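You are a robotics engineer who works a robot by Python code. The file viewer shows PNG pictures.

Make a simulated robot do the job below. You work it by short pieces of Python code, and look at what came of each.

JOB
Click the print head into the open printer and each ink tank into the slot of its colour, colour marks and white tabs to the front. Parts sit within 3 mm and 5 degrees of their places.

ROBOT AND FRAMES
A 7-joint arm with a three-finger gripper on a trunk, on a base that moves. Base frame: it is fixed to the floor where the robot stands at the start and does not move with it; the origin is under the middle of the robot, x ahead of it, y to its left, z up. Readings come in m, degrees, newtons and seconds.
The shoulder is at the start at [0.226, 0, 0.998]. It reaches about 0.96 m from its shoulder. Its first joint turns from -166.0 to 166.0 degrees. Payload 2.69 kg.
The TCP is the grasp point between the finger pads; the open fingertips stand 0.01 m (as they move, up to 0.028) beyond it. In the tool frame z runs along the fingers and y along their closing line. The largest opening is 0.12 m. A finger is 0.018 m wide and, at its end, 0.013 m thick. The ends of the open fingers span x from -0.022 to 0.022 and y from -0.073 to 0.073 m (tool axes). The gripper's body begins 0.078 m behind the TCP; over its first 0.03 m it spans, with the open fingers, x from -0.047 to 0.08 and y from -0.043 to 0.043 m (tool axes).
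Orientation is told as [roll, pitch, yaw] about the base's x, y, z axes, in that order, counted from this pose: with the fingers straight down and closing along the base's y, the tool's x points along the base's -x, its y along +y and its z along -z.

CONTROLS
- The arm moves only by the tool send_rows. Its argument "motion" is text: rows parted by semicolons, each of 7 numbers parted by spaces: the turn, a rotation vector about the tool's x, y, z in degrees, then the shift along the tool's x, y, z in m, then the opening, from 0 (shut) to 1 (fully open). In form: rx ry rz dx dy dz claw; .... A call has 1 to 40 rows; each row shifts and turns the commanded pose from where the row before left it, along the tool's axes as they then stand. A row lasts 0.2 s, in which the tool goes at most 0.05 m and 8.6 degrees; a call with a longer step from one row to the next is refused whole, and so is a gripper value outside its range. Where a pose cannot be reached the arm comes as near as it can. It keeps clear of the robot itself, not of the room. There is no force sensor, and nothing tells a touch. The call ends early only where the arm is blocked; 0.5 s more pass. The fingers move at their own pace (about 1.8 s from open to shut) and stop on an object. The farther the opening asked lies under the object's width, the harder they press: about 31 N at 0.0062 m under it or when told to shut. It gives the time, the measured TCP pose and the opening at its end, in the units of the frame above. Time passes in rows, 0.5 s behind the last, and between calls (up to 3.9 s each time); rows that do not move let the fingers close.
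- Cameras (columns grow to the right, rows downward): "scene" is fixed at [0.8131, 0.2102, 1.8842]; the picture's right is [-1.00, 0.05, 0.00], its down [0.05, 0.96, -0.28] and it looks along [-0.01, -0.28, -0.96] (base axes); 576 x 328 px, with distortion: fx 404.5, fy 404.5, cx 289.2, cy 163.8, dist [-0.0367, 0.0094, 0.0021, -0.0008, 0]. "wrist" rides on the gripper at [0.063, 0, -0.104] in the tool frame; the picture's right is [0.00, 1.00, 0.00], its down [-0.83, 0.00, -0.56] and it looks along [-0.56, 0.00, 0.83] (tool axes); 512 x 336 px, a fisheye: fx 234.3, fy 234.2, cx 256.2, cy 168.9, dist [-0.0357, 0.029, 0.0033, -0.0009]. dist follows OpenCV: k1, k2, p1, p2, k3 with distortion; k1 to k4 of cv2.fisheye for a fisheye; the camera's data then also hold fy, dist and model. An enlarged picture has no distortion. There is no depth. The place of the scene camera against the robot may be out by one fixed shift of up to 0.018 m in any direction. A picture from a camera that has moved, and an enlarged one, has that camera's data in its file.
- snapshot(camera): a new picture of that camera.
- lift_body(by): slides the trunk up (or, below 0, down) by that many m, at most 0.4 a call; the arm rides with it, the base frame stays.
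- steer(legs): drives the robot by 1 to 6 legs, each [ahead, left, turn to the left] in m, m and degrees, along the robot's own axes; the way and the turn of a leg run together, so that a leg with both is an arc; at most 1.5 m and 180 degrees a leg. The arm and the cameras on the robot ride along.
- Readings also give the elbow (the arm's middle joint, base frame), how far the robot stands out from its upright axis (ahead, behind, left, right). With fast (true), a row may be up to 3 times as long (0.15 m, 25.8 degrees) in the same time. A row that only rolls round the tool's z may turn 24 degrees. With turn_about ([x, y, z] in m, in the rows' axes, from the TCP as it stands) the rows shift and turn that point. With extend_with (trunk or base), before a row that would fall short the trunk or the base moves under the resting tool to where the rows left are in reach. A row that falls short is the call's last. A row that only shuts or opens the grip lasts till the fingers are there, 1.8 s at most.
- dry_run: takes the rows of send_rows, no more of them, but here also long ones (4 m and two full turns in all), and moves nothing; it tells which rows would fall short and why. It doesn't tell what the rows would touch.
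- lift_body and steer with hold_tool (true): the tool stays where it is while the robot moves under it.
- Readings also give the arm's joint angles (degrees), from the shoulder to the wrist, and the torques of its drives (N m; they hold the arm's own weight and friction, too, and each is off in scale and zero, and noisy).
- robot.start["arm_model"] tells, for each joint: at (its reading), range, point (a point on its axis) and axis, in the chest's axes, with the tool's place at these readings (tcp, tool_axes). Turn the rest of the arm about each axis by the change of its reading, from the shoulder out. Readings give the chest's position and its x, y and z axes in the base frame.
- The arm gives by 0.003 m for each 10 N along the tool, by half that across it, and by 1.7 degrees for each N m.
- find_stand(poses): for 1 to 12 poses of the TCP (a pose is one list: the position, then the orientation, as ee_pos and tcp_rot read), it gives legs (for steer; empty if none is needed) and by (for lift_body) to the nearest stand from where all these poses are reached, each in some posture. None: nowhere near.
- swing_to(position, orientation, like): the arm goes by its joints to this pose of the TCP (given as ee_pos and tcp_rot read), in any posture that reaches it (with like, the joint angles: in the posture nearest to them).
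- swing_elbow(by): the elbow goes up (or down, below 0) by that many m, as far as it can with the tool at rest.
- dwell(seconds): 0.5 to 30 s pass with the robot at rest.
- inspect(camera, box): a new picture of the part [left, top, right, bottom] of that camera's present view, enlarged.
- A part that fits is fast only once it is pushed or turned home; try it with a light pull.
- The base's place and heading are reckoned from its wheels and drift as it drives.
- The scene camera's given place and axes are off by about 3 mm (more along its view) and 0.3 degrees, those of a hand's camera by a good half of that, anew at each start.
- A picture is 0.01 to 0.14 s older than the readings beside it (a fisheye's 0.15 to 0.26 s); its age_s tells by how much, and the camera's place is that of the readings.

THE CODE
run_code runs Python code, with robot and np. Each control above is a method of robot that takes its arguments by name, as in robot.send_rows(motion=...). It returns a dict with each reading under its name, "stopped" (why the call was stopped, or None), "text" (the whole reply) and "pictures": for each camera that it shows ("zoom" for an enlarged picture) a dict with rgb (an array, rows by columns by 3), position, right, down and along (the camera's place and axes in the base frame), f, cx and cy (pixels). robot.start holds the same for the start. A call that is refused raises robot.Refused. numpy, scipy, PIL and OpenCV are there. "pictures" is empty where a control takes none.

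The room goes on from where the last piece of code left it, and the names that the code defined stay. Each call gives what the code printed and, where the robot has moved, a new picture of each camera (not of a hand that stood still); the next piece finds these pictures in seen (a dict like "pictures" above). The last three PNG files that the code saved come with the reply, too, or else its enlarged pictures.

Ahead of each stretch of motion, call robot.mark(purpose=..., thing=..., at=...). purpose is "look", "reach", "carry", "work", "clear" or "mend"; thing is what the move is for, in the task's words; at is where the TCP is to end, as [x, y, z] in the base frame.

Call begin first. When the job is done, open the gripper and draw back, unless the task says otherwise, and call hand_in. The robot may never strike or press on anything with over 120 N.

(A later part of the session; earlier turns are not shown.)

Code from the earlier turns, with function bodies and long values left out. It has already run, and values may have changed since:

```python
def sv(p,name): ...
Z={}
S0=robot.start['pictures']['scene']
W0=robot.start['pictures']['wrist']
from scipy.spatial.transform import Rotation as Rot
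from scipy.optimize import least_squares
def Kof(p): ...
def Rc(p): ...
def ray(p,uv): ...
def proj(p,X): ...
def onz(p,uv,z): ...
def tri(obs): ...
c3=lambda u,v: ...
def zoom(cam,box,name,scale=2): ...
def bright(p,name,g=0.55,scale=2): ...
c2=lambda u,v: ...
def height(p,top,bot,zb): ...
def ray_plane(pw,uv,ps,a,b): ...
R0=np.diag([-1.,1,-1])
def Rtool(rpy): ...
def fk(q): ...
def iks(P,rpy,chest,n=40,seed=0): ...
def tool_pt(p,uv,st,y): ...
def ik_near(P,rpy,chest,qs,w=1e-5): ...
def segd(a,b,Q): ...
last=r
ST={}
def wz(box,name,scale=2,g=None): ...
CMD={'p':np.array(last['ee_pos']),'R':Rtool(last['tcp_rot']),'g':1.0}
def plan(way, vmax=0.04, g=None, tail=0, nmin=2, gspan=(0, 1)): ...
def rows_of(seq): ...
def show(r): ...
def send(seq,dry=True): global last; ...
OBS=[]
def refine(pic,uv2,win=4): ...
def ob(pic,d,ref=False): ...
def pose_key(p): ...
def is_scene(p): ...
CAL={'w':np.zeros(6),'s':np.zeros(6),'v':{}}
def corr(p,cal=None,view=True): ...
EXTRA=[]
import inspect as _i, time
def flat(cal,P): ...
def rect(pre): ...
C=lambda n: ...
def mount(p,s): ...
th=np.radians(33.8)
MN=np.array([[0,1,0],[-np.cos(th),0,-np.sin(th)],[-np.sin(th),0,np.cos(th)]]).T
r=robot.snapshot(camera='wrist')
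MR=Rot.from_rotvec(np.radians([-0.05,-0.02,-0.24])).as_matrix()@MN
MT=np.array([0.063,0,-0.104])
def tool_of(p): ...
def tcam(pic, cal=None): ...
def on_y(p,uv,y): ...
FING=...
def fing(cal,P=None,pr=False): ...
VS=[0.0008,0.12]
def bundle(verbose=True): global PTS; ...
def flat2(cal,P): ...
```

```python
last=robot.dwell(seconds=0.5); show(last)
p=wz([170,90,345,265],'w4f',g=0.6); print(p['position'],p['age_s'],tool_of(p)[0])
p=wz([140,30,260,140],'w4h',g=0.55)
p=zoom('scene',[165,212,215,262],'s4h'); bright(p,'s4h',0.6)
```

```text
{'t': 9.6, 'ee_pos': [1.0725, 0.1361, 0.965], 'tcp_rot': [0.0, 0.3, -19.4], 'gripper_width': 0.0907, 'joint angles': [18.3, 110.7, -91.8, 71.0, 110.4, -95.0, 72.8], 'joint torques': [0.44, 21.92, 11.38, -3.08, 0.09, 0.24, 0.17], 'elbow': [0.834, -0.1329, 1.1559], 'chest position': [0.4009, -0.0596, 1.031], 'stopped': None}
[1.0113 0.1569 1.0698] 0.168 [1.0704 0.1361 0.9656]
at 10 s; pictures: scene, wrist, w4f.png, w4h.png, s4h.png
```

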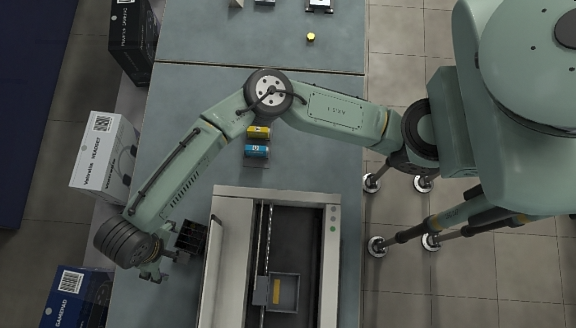

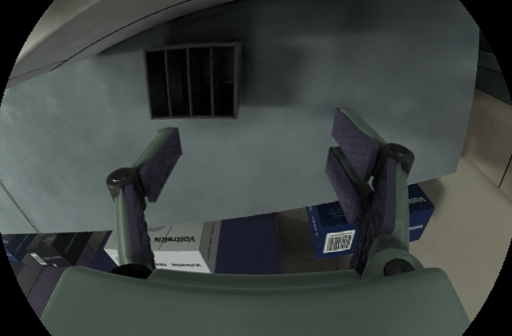

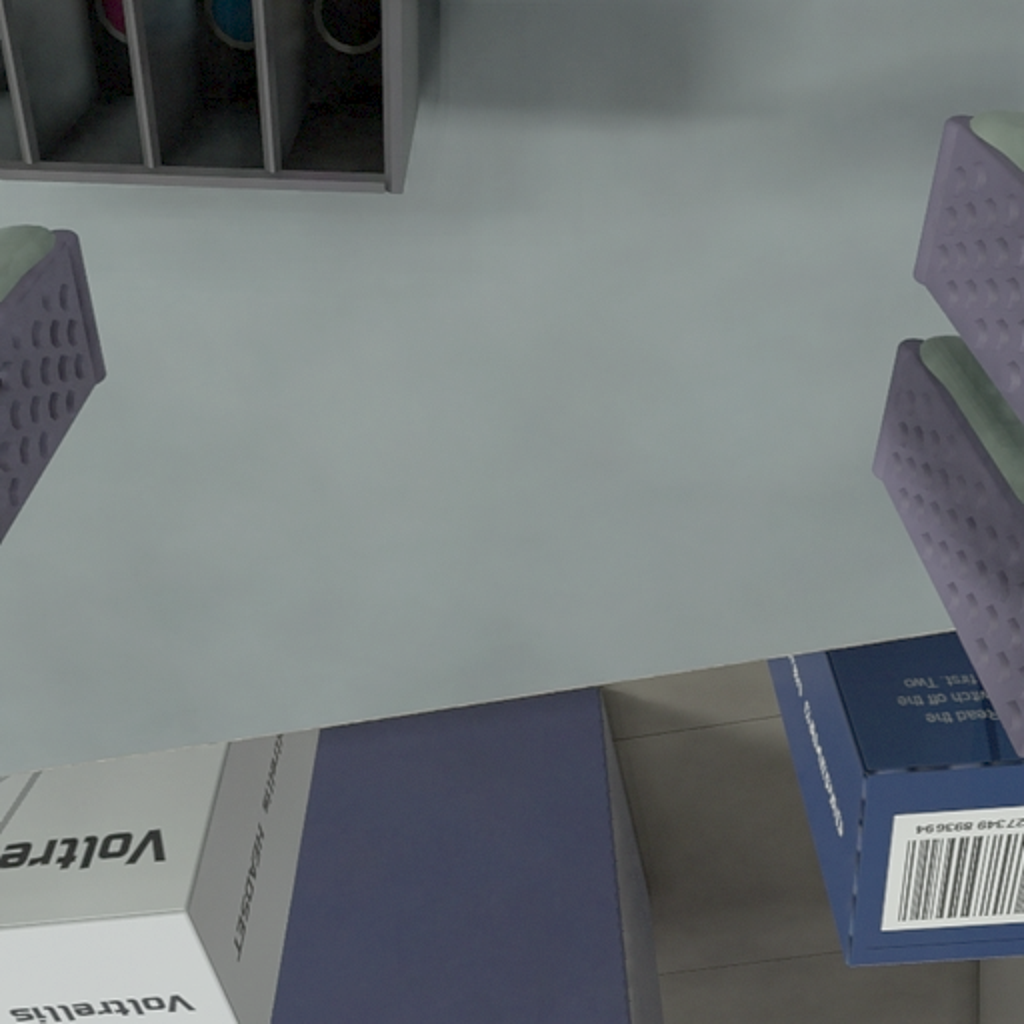

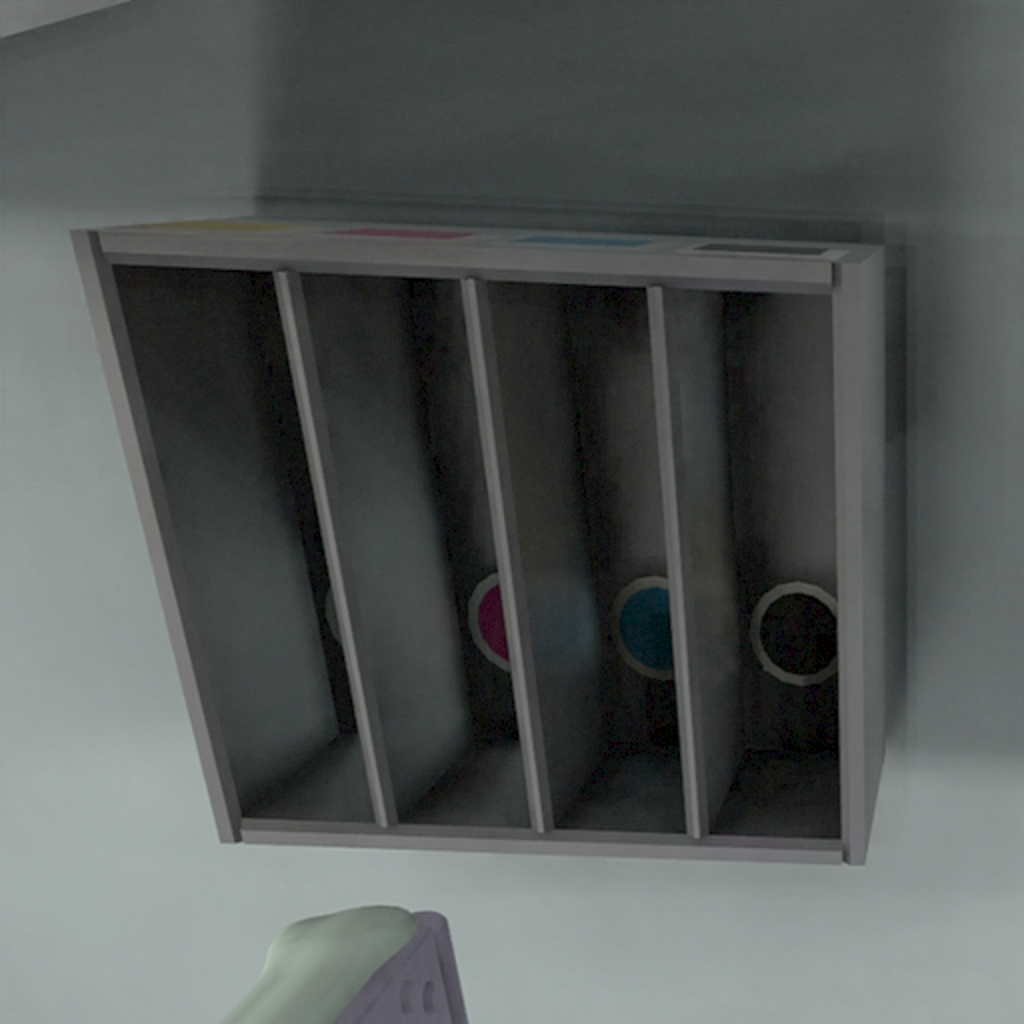

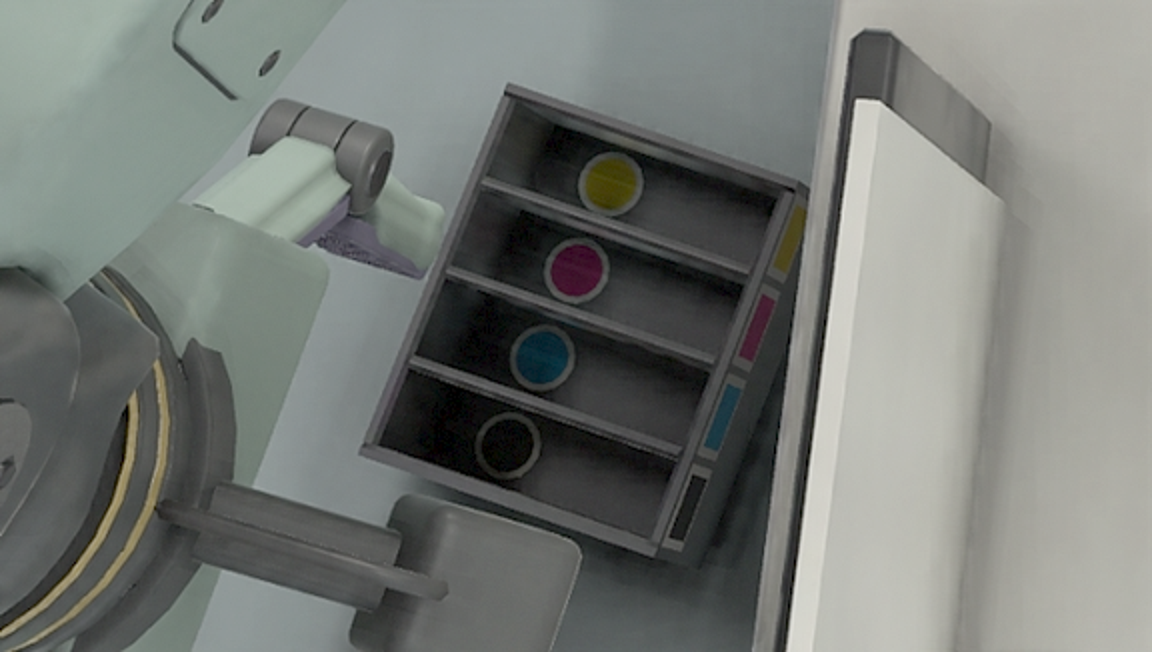

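```python
OBS[:]=[o for o in OBS if not o[0].startswith('h_')]
for k in [k for k in PTS if k.startswith('h_')]: del PTS[k]
ob('w4h',{'h_fr':(71,230),'h_fl':(861,262),'h_bl':(864,864),'h_br':(221,842)})
ob('s4h',{'h_fr':(797,182),'h_fl':(655,555),'h_bl':(359,454),'h_br':(508,83)})
print('circles s3h',np.array([onz(C('s3h'),c2(*q),0.866) for q in[(655,160),(635,212),(615,263),(594,315)]]).mean(0))
print('circles s4h',np.array([onz(C('s4h'),c2(*q),0.866) for q in[(611,184),(577,270),(542,357),(508,445)]]).mean(0))
FING[2]=(0.0907,'w4f',[(76,237),(105,375)],'w4f',[(951,120),(914,274),(902,344),(873,469)])
bundle(); fing(CAL,pr=True)
for n in 'MKYC': print(n,*rect('l'+n))
print('h',*rect('h'))
for n in PTS:
    if n[:3] in('rac','str','car','scr'): print(n,PTS[n])
```

```text
circles s3h [1.0469 0.0966 0.866 ]
circles s4h [1.0467 0.0969 0.866 ]
it 4 chi2 97.10721569264942 dof 160
wrist [-0.44  1.26  0.7 ] [ 0.113  0.182 -0.053] sd [0.31 0.88 1.25] [0.125 0.113 0.103]
scene [9.42 1.01 7.39] [-0.055  0.243 -0.058] scene shift base [-0.0095 -0.0006 -0.0074]
 view 0.6408 -0.3027 1.1391 [ 0.4  -0.38 -0.6 ] [ 0.076  0.027 -0.079]
 view 0.7978 -0.0619 1.1642 [-0.27  0.33  0.57] [0.023 0.064 0.021]
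 view 1.0113 0.1569 1.0698 [-0.01  0.15  0.05] [-0.028  0.01   0.005]
  t6a rms 0.58 max 1.39 M_fl
  t6b rms 0.57 max 1.32 Y_fl
  w1t rms 0.51 max 1.81 M_fr
  w2b rms 0.53 max 0.98 K_fr
  w2a rms 0.33 max 0.61 Y_bl
  c6 rms 0.31 max 0.39 car_fr
  w2d rms 0.36 max 0.53 car_bl
  w4h rms 0.19 max 0.24 h_fl
  s4h rms 0.36 max 0.47 h_fl
0.1202 [-0.0007 -0.0601  0.0075] [-0.0002  0.0601  0.0074]
0.0981 [ 0.0002 -0.049   0.0155] [0.0003 0.0491 0.0155]
0.0907 [ 0.0003 -0.0454  0.017 ] [0.0004 0.0454 0.0173]
M [ 0.8486 -0.2586  0.9202] [ 0.014   0.0113 -6.9766 -6.9258]
K [ 0.8547 -0.2089  0.9201] [ 0.014   0.0112 -7.1886 -6.9659]
Y [ 0.8608 -0.1592  0.9202] [ 0.0139  0.0111 -6.8692 -6.9886]
C [ 0.867  -0.1096  0.9202] [ 0.014   0.011  -6.9632 -6.9153]
h [1.0298 0.0989 0.9038] [  0.0575   0.071  -21.2812 -21.053 ]
rack_fr [ 0.8099 -0.2883  0.8629]
rack_fl [ 0.8366 -0.0712  0.8627]
rack_bl [ 0.9053 -0.0796  0.8626]
screw [ 0.8703 -0.0818  0.865 ]
strip_fl [0.8258 0.2586 0.9604]
strip_bl [0.8378 0.2567 0.9616]
car_fr [0.7757 0.199  0.9787]
car_br [0.8421 0.1909 0.9788]
car_bl [0.8521 0.2707 0.9788]
at 10 s; pictures: none, as the robot has not moved
```

```python
def true_tool(pic):
    p=Z[pic]; v=CAL['v'].get(pose_key(p),np.zeros(6)); q=dict(p); R=Rc(p)
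    q['position']=np.array(p['position'])+R@v[:3]; q['right'],q['down'],q['along']=(R@Rot.from_rotvec(v[3:]).as_matrix()).T
    return tool_of(q)
eul=lambda R:Rot.from_matrix(R@R0.T).as_euler('xyz',degrees=True)
tp,tR=true_tool('w4h'); print('true',tp,eul(tR),'cmd',CMD['p'],eul(CMD['R']))
sup=np.array([[0.9508+0.12*(y-0.0833)+dx,y,z] for y in np.linspace(0.0833,0.36,60) for z in np.linspace(0.994,1.082,12) for dx in(0,-0.008)]+[[0.944+0.12*(y-0.095)+dx,y,1.11] for y in np.linspace(0.095,0.35,60) for dx in(0,-0.006)])
chest=np.array(last['chest position']); q=np.array(last['joint angles'])
cam_pts=np.array([[x,y,z] for x,z in[(0.08,-0.108),(0.08,-0.125),(0.066,-0.095)] for y in(-0.016,0,0.016)])
for P,e in [([1.040,0.095,0.955],[0,10,-21.15]),([1.0354,0.0967,0.912],[0,10,-21.15]),([1.045,0.085,0.98],[0,10,-21]),([1.04,0.0,1.04],[0,10,-18]),([0.95,-0.035,1.068],[0,10,-13]),([0.85,0.04,1.07],[0,10,-9]),([0.82,0.235,1.068],[0,10,-7]),([0.82,0.235,1.01],[0,10,-7])]:
    q,err=ik_near(np.array(P),e,chest,q); pts=fk(q)[2]+chest
    cp=np.array(P)+cam_pts@Rtool(e).T
    print(P,q.round(0),round(err,4),'elbow',pts[3].round(3),'forearm',round(segd(pts[3],pts[5],sup),3),'cam',np.linalg.norm(cp[:,None]-sup[None],axis=2).min().round(3))
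```

```text
true [1.0706 0.136  0.9657] [ -0.0209   0.1461 -19.3709] cmd [1.07  0.135 0.965] [  0.    0.  -19.4]
[1.04, 0.095, 0.955] [ 25. 108. -89.  75. 117. -98.  73.] 0.0 elbow [ 0.825 -0.174  1.144] forearm 0.125 cam 0.025
[1.0354, 0.0967, 0.912] [ 26. 105. -92.  79. 115. -94.  74.] 0.0 elbow [ 0.828 -0.183  1.125] forearm 0.108 cam 0.02
[1.045, 0.085, 0.98] [  25.  110.  -88.   72.  118. -101.   71.] 0.0 elbow [ 0.822 -0.173  1.154] forearm 0.142 cam 0.036
[1.04, 0.0, 1.04] [  34.  114.  -84.   71.  120. -108.   61.] 0.0 elbow [ 0.793 -0.214  1.179] forearm 0.219 cam 0.091
[0.95, -0.035, 1.068] [  49.  116.  -74.   90.  126. -109.   64.] 0.0 elbow [ 0.736 -0.28   1.195] forearm 0.24 cam 0.125
[0.85, 0.04, 1.07] [  50.  119.  -67.  107.  135. -103.   77.] 0.0 elbow [ 0.723 -0.276  1.217] forearm 0.207 cam 0.152
[0.82, 0.235, 1.068] [ 18. 124. -78.  96. 135. -96.  92.] 0.0 elbow [ 0.791 -0.12   1.238] forearm 0.196 cam 0.193
[0.82, 0.235, 1.01] [ 19. 121. -82. 102. 131. -90.  93.] 0.0 elbow [ 0.803 -0.126  1.218] forearm 0.158 cam 0.182
at 10 s; pictures: none, as the robot has not moved
```

```python
OFF=tp-CMD['p']   # true minus commanded
G=np.array([1.0354,0.0967,0.912])-OFF
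robot.mark(purpose='reach',thing='print head',at=[1.035,0.097,0.912])
r=send(plan([[G[0]+0.003,G[1]+0.001,0.952,0,9.9,-21.15],[G[0],G[1],0.93,0,9.9,-21.15],[*G,0,9.9,-21.15]],vmax=0.018))
p=wz([150,75,365,235],'w5h',g=0.6)
```

```text
{'t': 11.5, 'ee_pos': [1.0358, 0.0964, 0.9118], 'tcp_rot': [-0.2, 10.1, -21.1], 'gripper_width': 0.0907, 'joint angles': [26.4, 104.7, -91.0, 78.8, 114.1, -94.8, 74.2], 'joint torques': [0.69, 21.37, 12.23, -2.14, 0.29, 0.24, 0.18], 'elbow': [0.8245, -0.1844, 1.1241], 'chest position': [0.4009, -0.0596, 1.0315], 'stopped': None}
rows 8 err mm [1.  0.7 0.5]
at 12 s; pictures: scene, wrist, w5h.png
```

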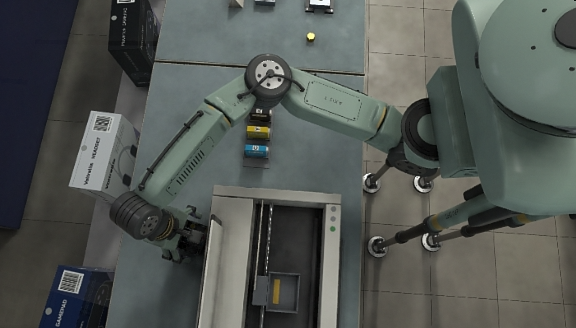

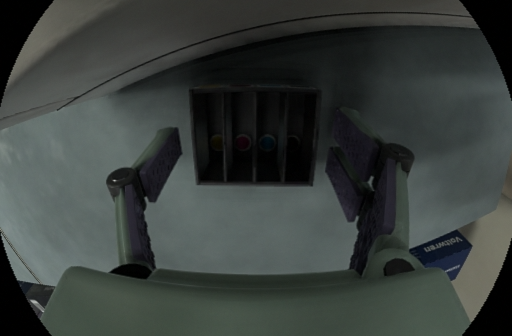

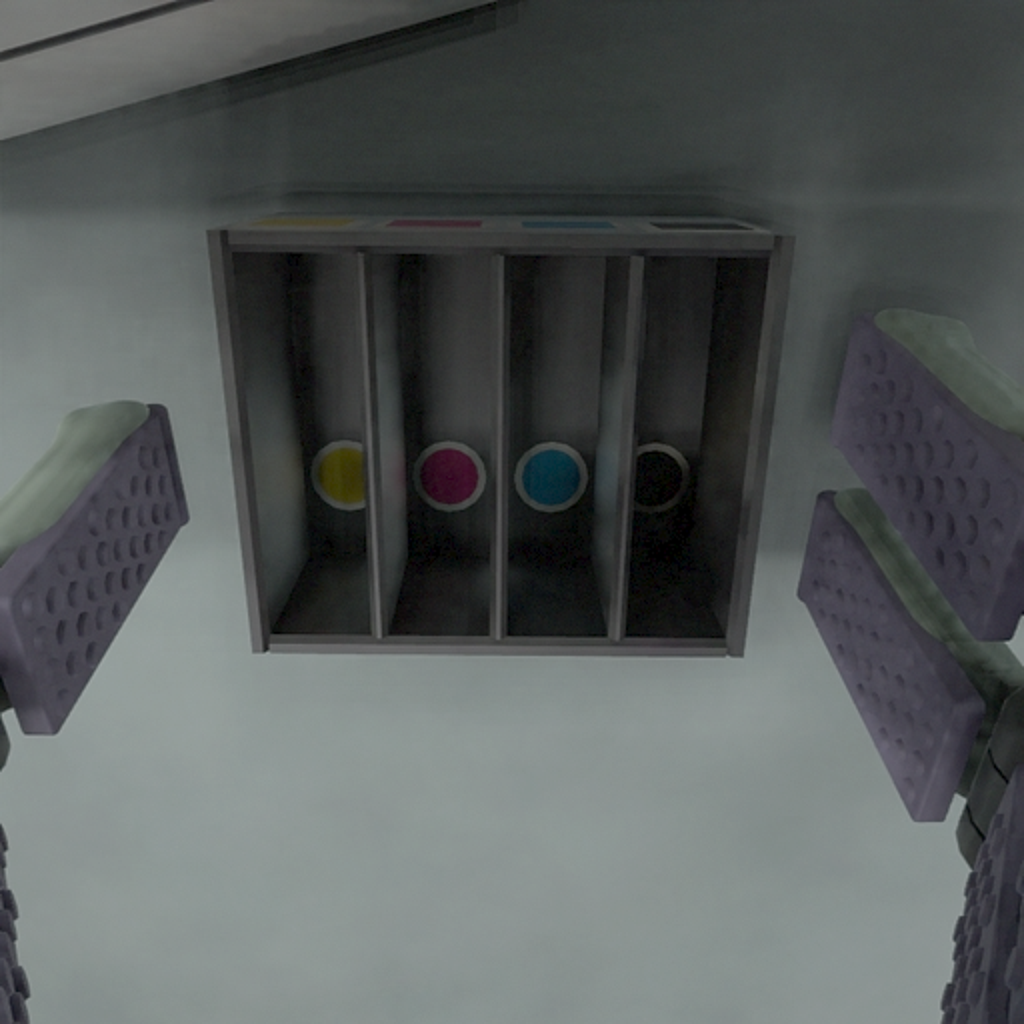

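```python
HL,HW=0.0576,0.0711
HM=np.array([[-HL/2,-HW/2,0],[-HL/2,HW/2,0],[HL/2,HW/2,0],[HL/2,-HW/2,0]])
def pnp(p,model,uvs,t0,R0_,wrot=None):
    uvs=np.array([c2(*u) for u in uvs])
    def f(x):
        R=Rot.from_rotvec(x[3:]).as_matrix()@R0_; r=(proj(p,model@R.T+x[:3])-uvs).ravel()
        return r if wrot is None else np.r_[r,x[3:]*wrot]
    o=least_squares(f,np.r_[t0,0,0,0]); return o.x[:3],Rot.from_rotvec(o.x[3:]).as_matrix()@R0_,np.abs(o.fun).max()
uv5=[(208,231),(795,237),(744,657),(252,652)]
t,R,e=pnp(corr(Z['w5h'],view=False),HM,uv5,np.array([1.03,0.099,0.904]),Rot.from_euler('z',-21,degrees=True).as_matrix())
print(t,Rot.from_matrix(R).as_euler('xyz',degrees=True),e)
tp,tR=tool_of(Z['w5h']); print(tp,eul(tR),'in tool',tR.T@(t-tp))
for x in(-0.022,0,0.022): print('tip',x,tp+tR@np.array([x,0.0355,0.0235]))
```

```text
[1.0297 0.0978 0.901 ] [  0.2247   0.1206 -21.2535] 0.5652300973606401
[1.0352 0.0961 0.9115] [ -0.1795  10.1203 -21.0702] in tool [ 0.0038 -0.0004  0.0114]
tip -0.022 [1.0643 0.1228 0.8844]
tip 0 [1.0441 0.1306 0.8883]
tip 0.022 [1.0239 0.1384 0.8922]
at 12 s; pictures: none, as the robot has not moved
```

```python
def grip(g):
    return send([(CMD['p'],CMD['R'],g)],dry=False)
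r=grip(0.5)
p=wz([150,75,365,235],'w6h',g=0.6)
```

```text
{'t': 12.5, 'ee_pos': [1.0359, 0.0964, 0.912], 'tcp_rot': [-0.2, 10.0, -21.1], 'gripper_width': 0.0715, 'joint angles': [26.4, 104.7, -90.9, 78.8, 114.1, -94.9, 74.3], 'joint torques': [0.3, 20.9, 11.89, -2.3, 0.39, 0.12, 0.13], 'elbow': [0.8245, -0.1844, 1.1241], 'chest position': [0.4009, -0.0596, 1.0315], 'stopped': None}
rows 1 err mm [1.1 0.7 0.7]
at 13 s; pictures: scene, wrist, w6h.png
```

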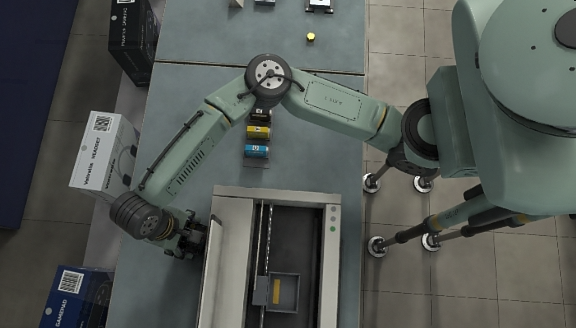

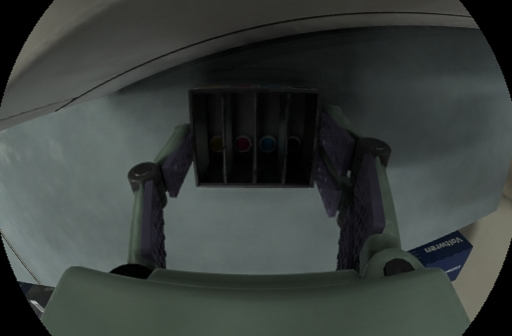

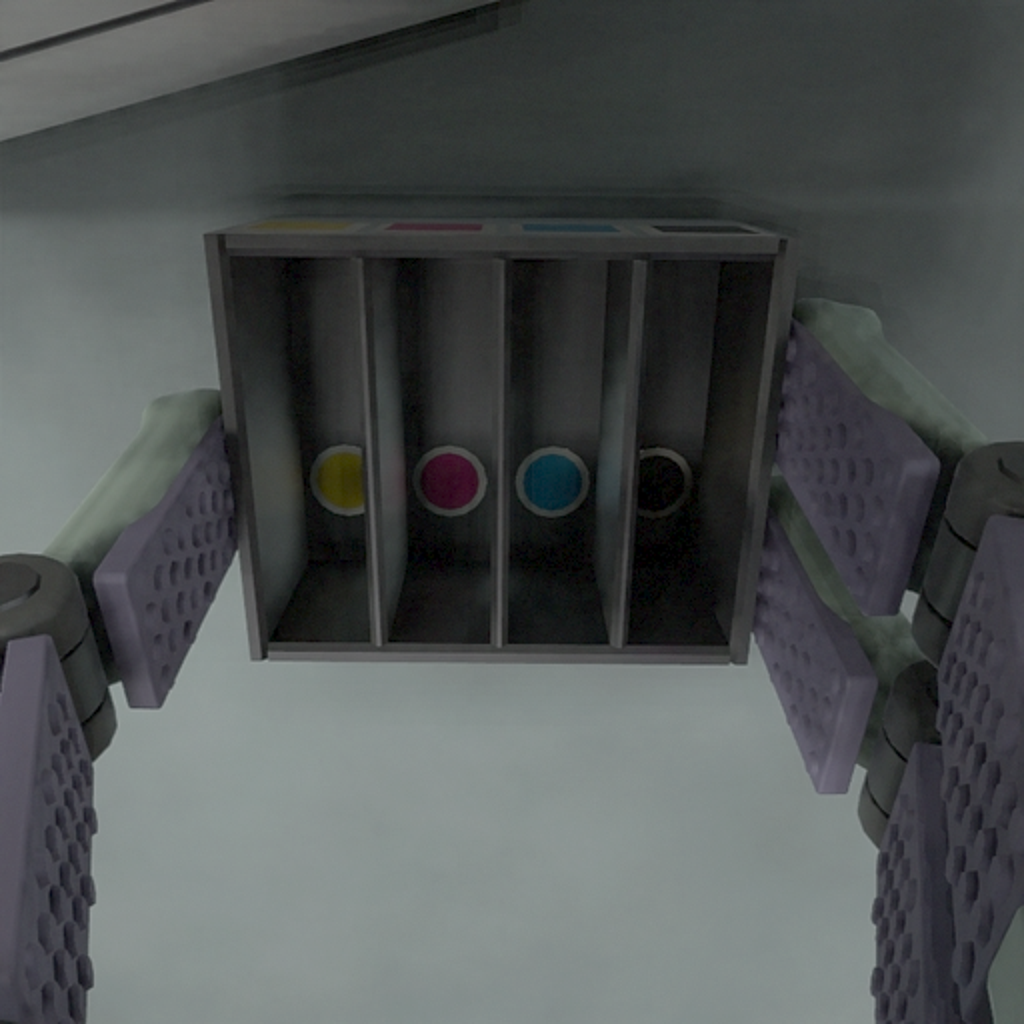

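```python
robot.mark(purpose='carry',thing='print head',at=[0.819,0.234,1.012])
r=send(plan([[1.042,0.094,0.955,0,10,-21],[1.048,0.06,1.012,0,10,-20],[1.028,-0.015,1.06,0,10,-17],[0.95,-0.042,1.072,0,10,-13],[0.86,0.015,1.074,0,10,-9],[0.823,0.13,1.07,0,10,-7],[0.8192,0.2336,1.05,0,10,-7]],vmax=0.036,tail=1))
p=wz([150,55,365,215],'w7h',g=0.7)
```

```text
{'t': 16.9, 'ee_pos': [0.8198, 0.2338, 1.0495], 'tcp_rot': [0.1, 9.9, -7.2], 'gripper_width': 0.0715, 'joint angles': [16.2, 113.6, -72.0, 98.2, 126.8, -101.6, 98.3], 'joint torques': [-0.21, 15.48, 11.43, -3.7, 0.29, 0.38, 0.18], 'elbow': [0.8252, -0.1192, 1.1846], 'chest position': [0.4009, -0.0597, 1.0311], 'stopped': None}
rows 21 err mm [ 0.6  0.2 -0.5]
at 17 s; pictures: scene, wrist, w7h.png
```

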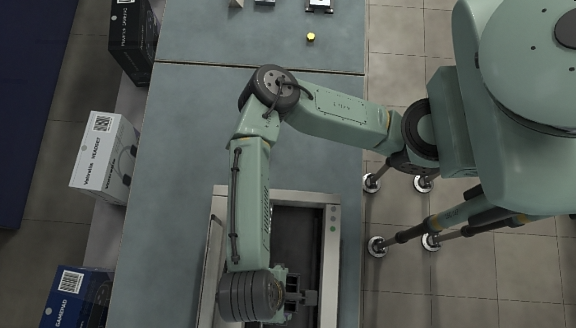

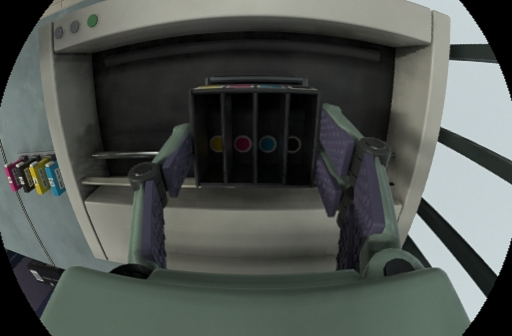

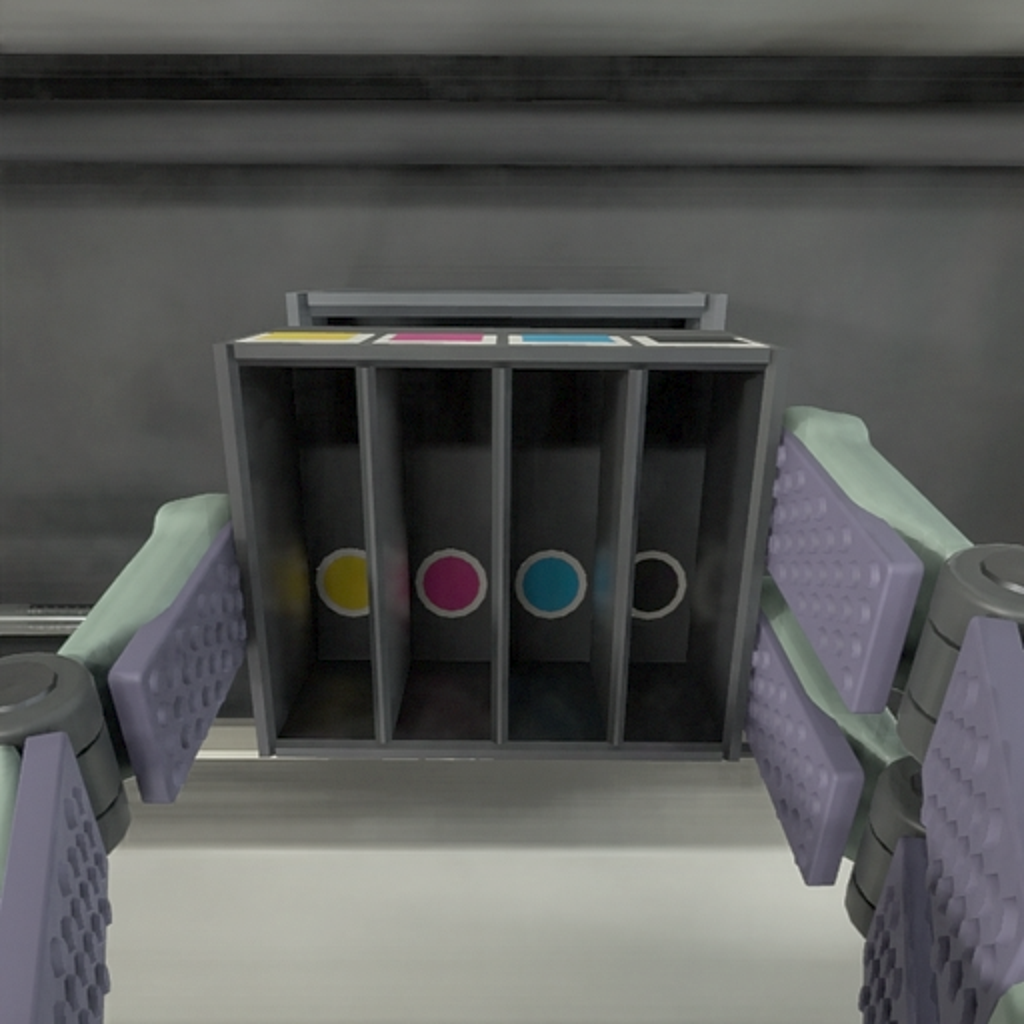

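```python
p=wz([186,60,256,110],'w7a',g=0.7); p=wz([256,60,326,110],'w7b',g=0.7)
p=wz([0,130,90,215],'w7t',g=0.8)
```

```text
at 17 s; pictures: w7a.png, w7b.png, w7t.png
```

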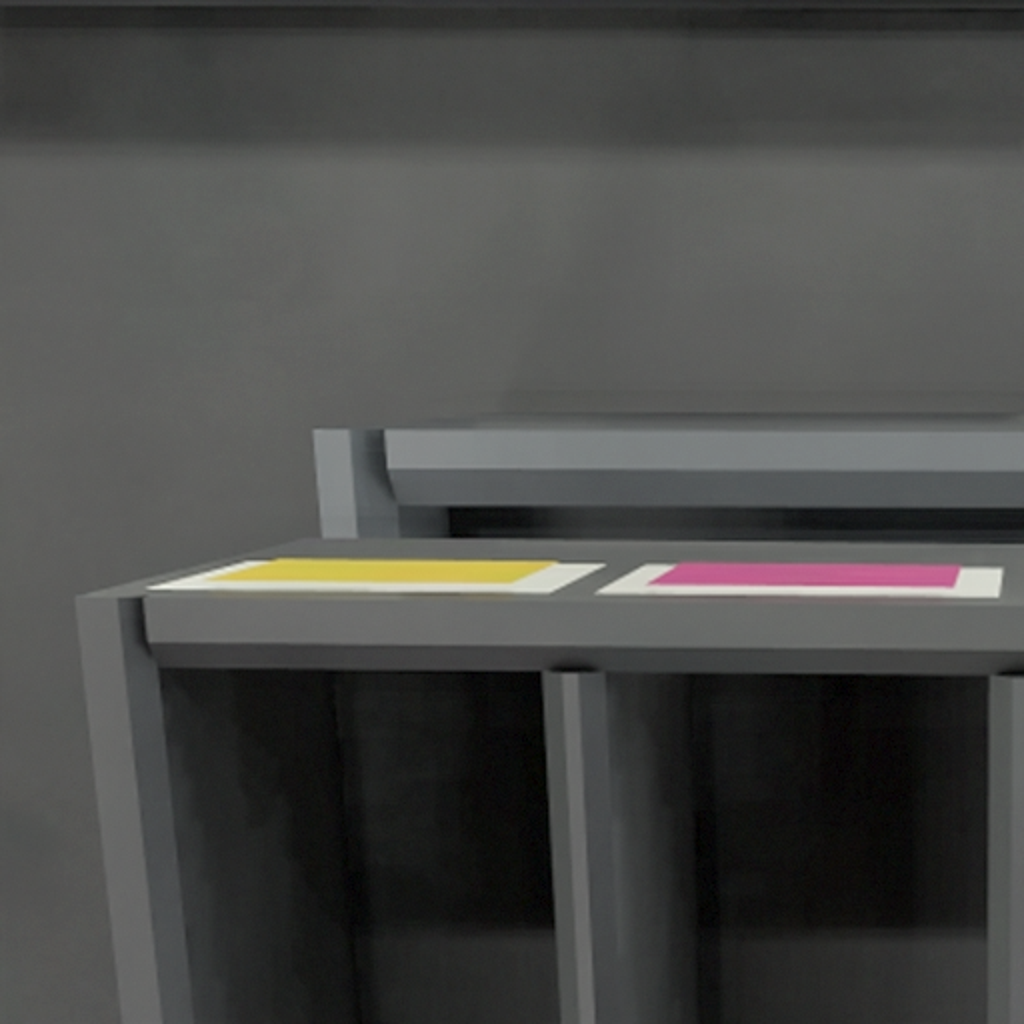

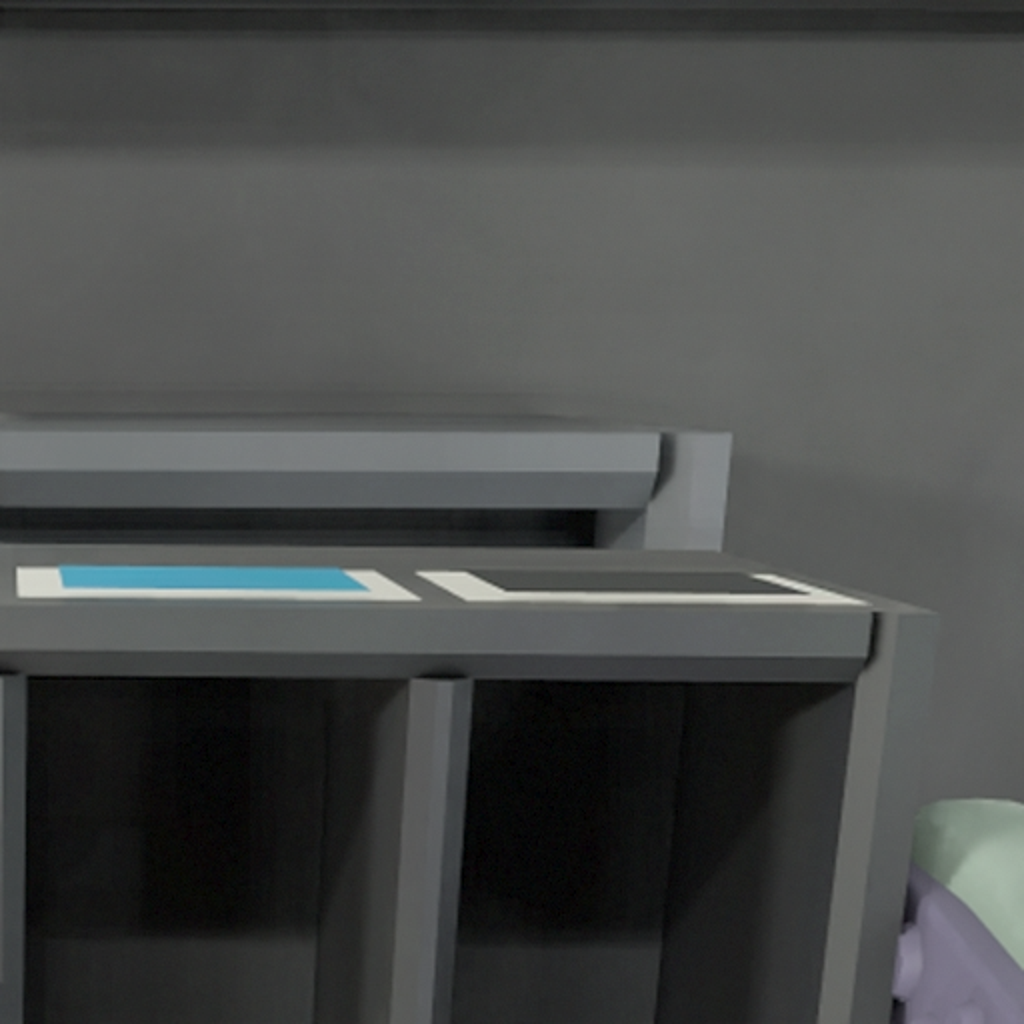

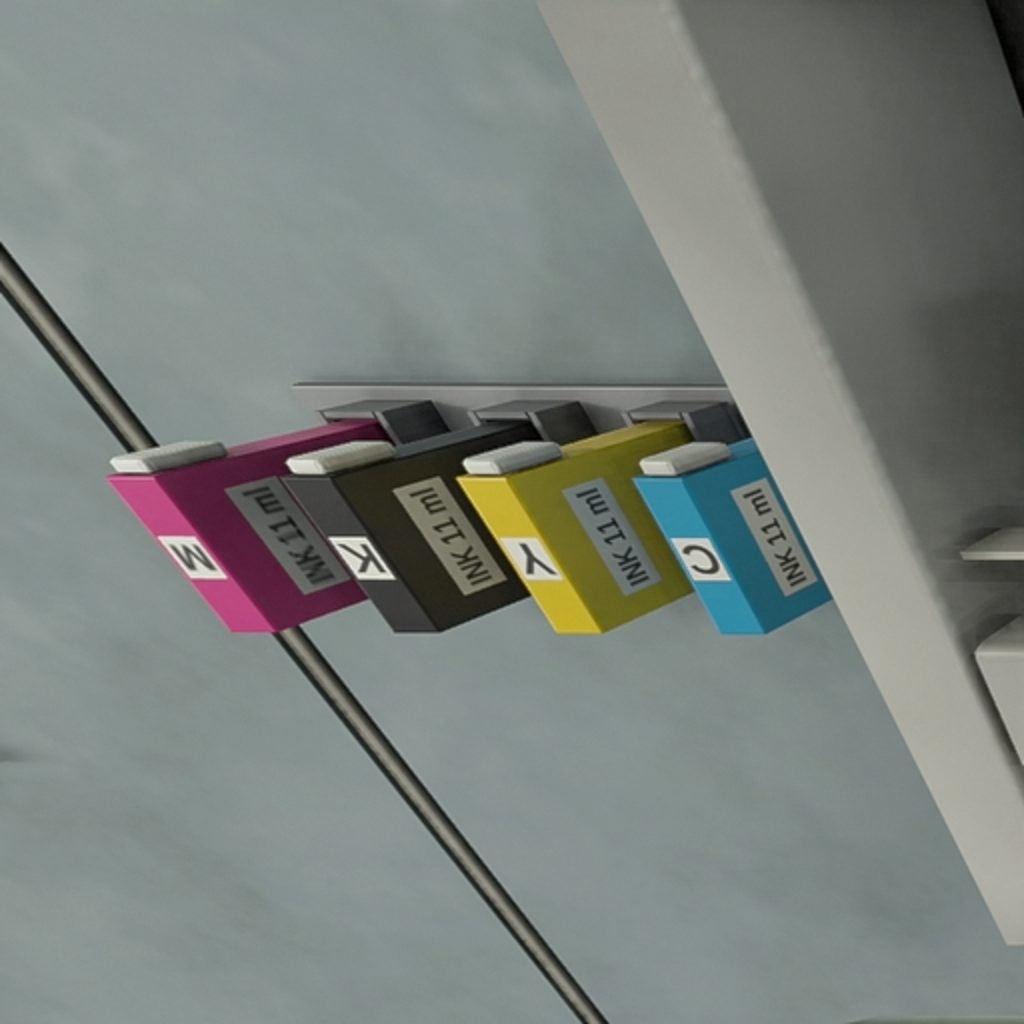

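```python
ob('w7a',{'car_fr':(314,430)}); ob('w7b',{'car_fl':(732,433)})
ob('w7t',{'lM_fr':(159,536),'lM_fl':(196,536),'lM_bl':(227,578),'lM_br':(191,578),'lK_fr':(328,537),'lK_fl':(366,537),'lK_bl':(395,579),'lK_br':(357,579),'lY_fr':(499,537),'lY_fl':(536,538),'lY_bl':(561,580),'lY_br':(525,580),'lC_fr':(670,538),'lC_fl':(707,538),'lC_bl':(729,581),'lC_br':(693,581)},True)
ob('w7t',{'rack_fr':(291,386)})
bundle(); fing(CAL,pr=True)
for n in 'MKYC': print(n,*rect('l'+n))
print('car',*rect('car'))
def pnpm(obs,t0,R0_,free=None):
    # obs: (picture dict, model point, uv2)
    def f(x):
        R=Rot.from_rotvec(x[3:6]).as_matrix()@R0_
        return np.concatenate([proj(p,R@(m(x[6:]) if callable(m) else np.array(m))+x[:3])[0]-np.array(c2(*u)) for p,m,u in obs])
    o=least_squares(f,np.r_[t0,0,0,0,free if free is not None else []]); return o.x[:3],Rot.from_rotvec(o.x[3:6]).as_matrix()@R0_,np.abs(o.fun).max(),o.x[6:]
Rz=lambda a:Rot.from_euler('z',a,degrees=True).as_matrix()
ob_h=[(C('w7a'),HM[0],(77,598)),(C('w7b'),HM[1],(937,613)),(C('w7h'),HM[2],(740,759)),(C('w7h'),HM[3],(260,756)),
      (C('w7a'),lambda h:HM[0]-[0,0,h[0]],(306,538)),(C('w7b'),lambda h:HM[1]-[0,0,h[0]],(724,551))]
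t,R,e,h=pnpm(ob_h,np.array([0.814,0.235,1.04]),Rz(-7),[0.039])
print('head top',t,Rot.from_matrix(R).as_euler('xyz',degrees=True),e,h,'bottom',t-R[:,2]*h[0])
tp,tR=true_tool('w7h'); print('tool',tp,eul(tR),'cmd',CMD['p'])
```

```text
it 4 chi2 127.51558668939224 dof 198
wrist [-0.16  1.17  0.62] [ 0.058  0.081 -0.066] sd [0.26 0.86 1.22] [0.121 0.094 0.093]
scene [9.33 0.26 7.36] [-0.1    0.248 -0.058] scene shift base [-0.0094 -0.0013 -0.0071]
 view 0.6408 -0.3027 1.1391 [ 0.54 -0.48 -0.58] [ 0.086  0.088 -0.051]
 view 0.776 0.2395 1.163 [ 0.05  0.05 -0.02] [-0.082 -0.225 -0.047]
 view 0.7978 -0.0619 1.1642 [-0.48  0.4   0.57] [0.065 0.17  0.042]
 view 1.0113 0.1569 1.0698 [0.03 0.13 0.04] [-0.024  0.02  -0.003]
  t6a rms 0.57 max 1.39 M_fl
  t6b rms 0.58 max 1.34 Y_fl
  w1t rms 0.53 max 1.84 M_fr
  w2b rms 0.59 max 1.00 K_fr
  w2a rms 0.34 max 0.60 Y_bl
  c6 rms 0.38 max 0.62 car_fr
  w2d rms 0.34 max 0.51 car_bl
  w4h rms 0.20 max 0.26 h_fl
  s4h rms 0.37 max 0.52 h_fl
  w7a rms 0.10 max 0.10 car_fr
  w7b rms 0.12 max 0.12 car_fl
  w7t rms 0.62 max 1.38 lK_br
0.1202 [-0.0007 -0.0601  0.0074] [-0.0002  0.0601  0.0074]
0.0981 [ 0.0002 -0.0491  0.0154] [0.0003 0.0491 0.0154]
0.0907 [ 0.0002 -0.0454  0.017 ] [0.0004 0.0454 0.0172]
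M [ 0.8486 -0.2584  0.9202] [ 0.0139  0.0113 -7.0092 -7.0376]
K [ 0.8547 -0.2088  0.9203] [ 0.0139  0.0112 -7.2107 -7.3238]
Y [ 0.8608 -0.1591  0.9203] [ 0.0139  0.0111 -6.8542 -7.102 ]
C [ 0.8669 -0.1095  0.9204] [ 0.014   0.011  -6.9516 -6.9905]
car [0.8139 0.2348 0.979 ] [ 0.0669  0.0805 -6.9296 -7.0701]
head top [0.814 0.234 1.041] [ 0.3049  0.3323 -7.289 ] 0.9314234795547804 [0.0385] bottom [0.8138 0.2342 1.0025]
tool [0.8195 0.2335 1.0496] [-0.2673 10.0616 -7.2206] cmd [0.8192 0.2336 1.05  ]
at 17 s; pictures: none, as the robot has not moved
```

```python
robot.mark(purpose='carry',thing='print head',at=[0.819,0.234,1.005])
HX,HY=0.8192,0.2342
r=send(plan([[HX,HY,1.032,0,9.85,-6.8],[HX,HY,1.005,0,9.85,-6.8]],vmax=0.008,tail=1))
p=wz([186,60,256,110],'w8a',g=0.7); p=wz([256,60,326,110],'w8b',g=0.7); p=wz([150,55,365,215],'w8h',g=0.7); print(tool_of(p)[0],eul(tool_of(p)[1]))
```

```text
{'t': 18.9, 'ee_pos': [0.8202, 0.2332, 1.0116], 'tcp_rot': [-0.2, 9.9, -6.8], 'gripper_width': 0.0715, 'joint angles': [16.7, 110.9, -74.9, 101.9, 123.9, -98.3, 98.3], 'joint torques': [0.3, 11.49, 5.72, -0.4, -0.13, 0.47, 0.05], 'elbow': [0.8326, -0.1223, 1.1683], 'chest position': [0.3999, -0.0599, 1.0328], 'stopped': None}
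rows 9 err mm [ 1.  -1.   6.6]
[0.8204 0.2343 1.0133] [-0.1929 10.0027 -6.6868]
at 19 s; pictures: scene, wrist, w8a.png, w8b.png, w8h.png
```

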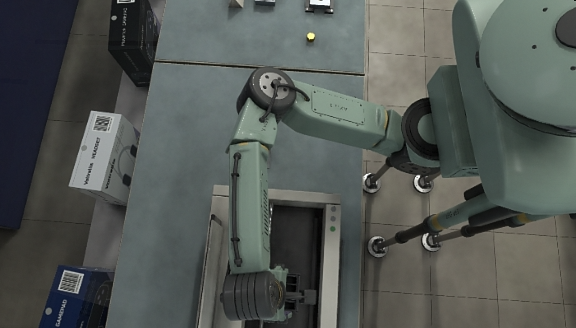

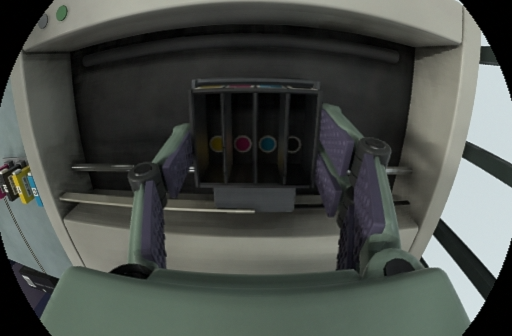

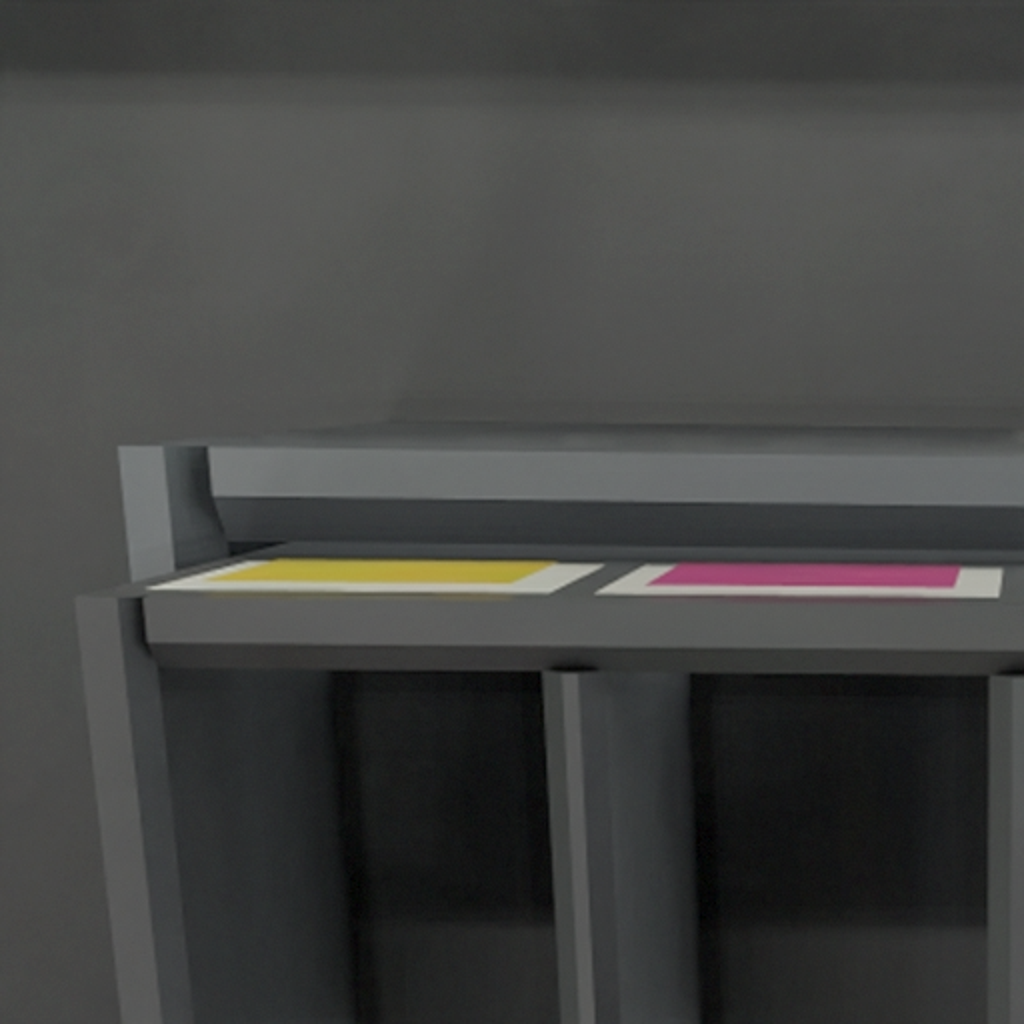

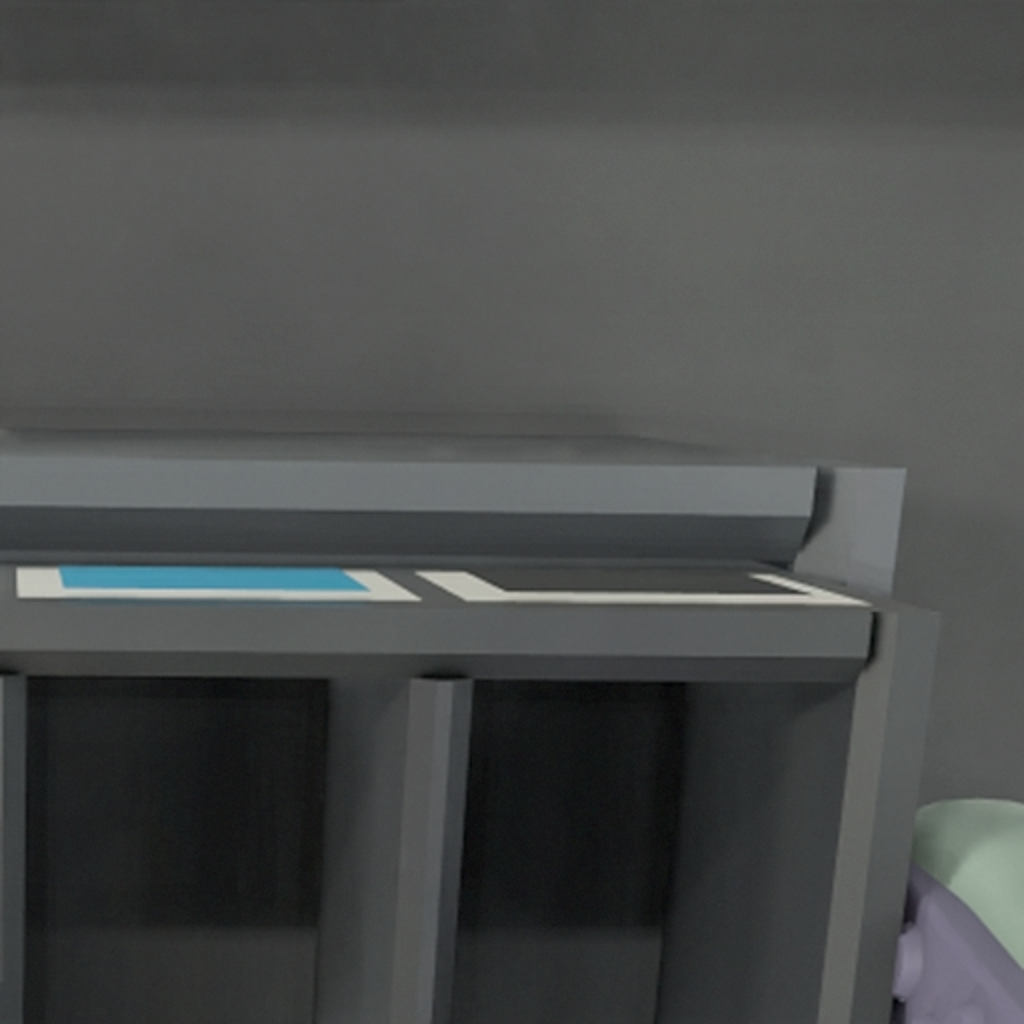

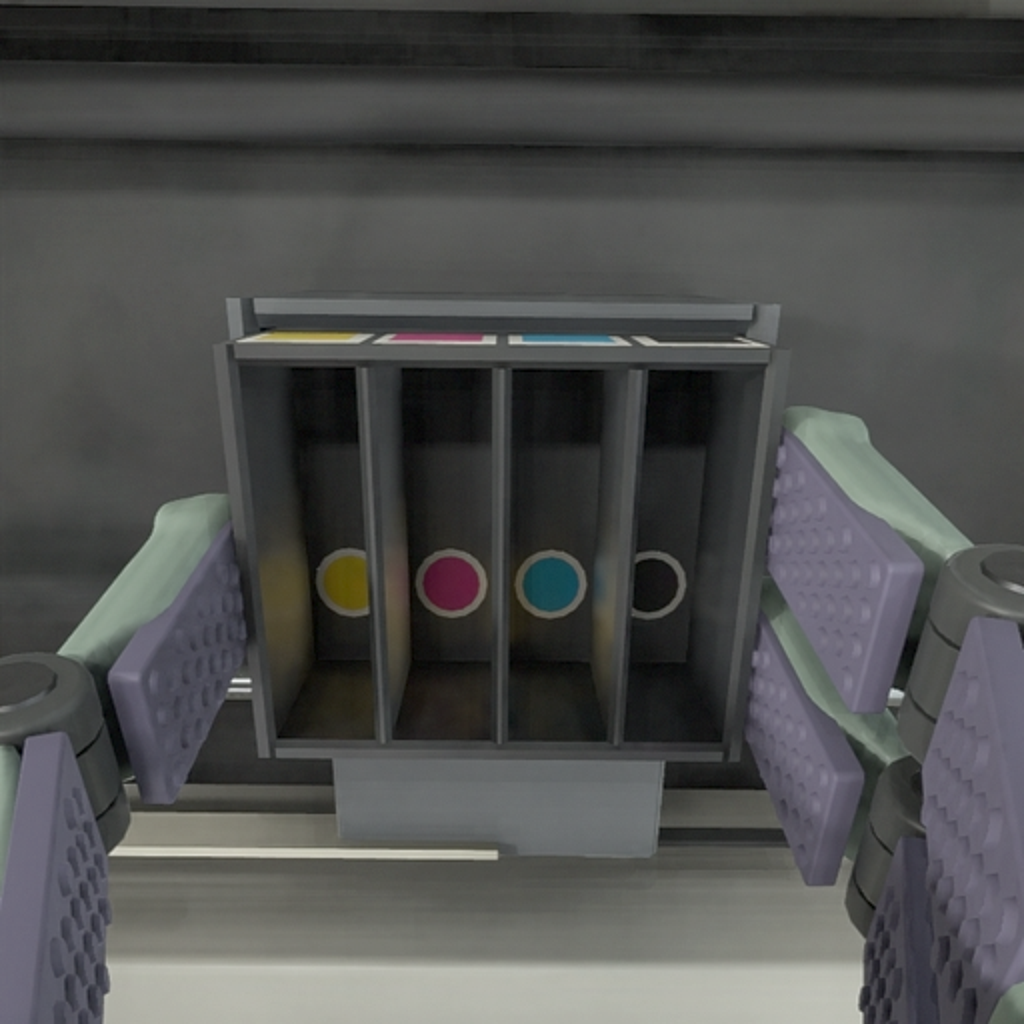

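```python
def jac(q):
    p0,R0_,_=fk(q); J=[]
    for i in range(7):
        q2=np.array(q,float); q2[i]+=0.01; p,R,_=fk(q2); J.append((p-p0)/np.radians(0.01))
    return np.array(J)
def force(r,tau0):
    J=jac(np.array(r['joint angles'])); dt=np.array(r['joint torques'])-np.array(tau0)
    return -np.linalg.lstsq(J,dt,rcond=None)[0], -(J[:,2]@dt)/(J[:,2]@J[:,2])
TAU0=[-0.21, 15.48, 11.43, -3.7, 0.29, 0.38, 0.18]
print(force(last,TAU0))
def rim_z(pa,ua,pb,ub,W=0.0805):
    # height at which the two carriage corners are W apart, camera without view correction
    from scipy.optimize import brentq
    f=lambda z:np.linalg.norm(onz(corr(Z[pa],view=False),c2(*ua),z)-onz(corr(Z[pb],view=False),c2(*ub),z))-W
    z=brentq(f,0.9,1.03); return (onz(corr(Z[pa],view=False),c2(*ua),z)+onz(corr(Z[pb],view=False),c2(*ub),z))/2
a=rim_z('w8a',(119,446),'w8b',(906,469)); b=rim_z('w8a',(77,598),'w8b',(937,613),HW); print(a,b,b-a)
a=rim_z('w7a',(314,430),'w7b',(732,433)); b=rim_z('w7a',(77,598),'w7b',(937,613),HW); print(a,b,b-a)
for uv in [(822,639),(606,694)]:
    o,d=ray(C('w2d'),c2(*uv)); B=PTS['car_fr']; t=np.dot(B[:2]-o[:2],d[:2])/np.dot(d[:2],d[:2]); print('carriage edge',o+t*d)
```

```text
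(array([ 1.2966,  1.465 , 16.9383]), np.float64(17.393860980974164))
[0.7819 0.2388 0.9806] [0.7864 0.2382 1.0049] [ 0.0045 -0.0007  0.0243]
Traceback (most recent call last):
  File "code37", line 17, in <module>
    a=rim_z('w7a',(314,430),'w7b',(732,433)); b=rim_z('w7a',(77,598),'w7b',(937,613),HW); print(a,b,b-a)
                                                ~~~~~^^^^^^^^^^^^^^^^^^^^^^^^^^^^^^^^^^^
  File "code37", line 15, in rim_z
    z=brentq(f,0.9,1.03); return (onz(corr(Z[pa],view=False),c2(*ua),z)+onz(corr(Z[pb],view=False),c2(*ub),z))/2
ValueError: f(a) and f(b) must have different signs
at 19 s; pictures: none, as the robot has not moved
```

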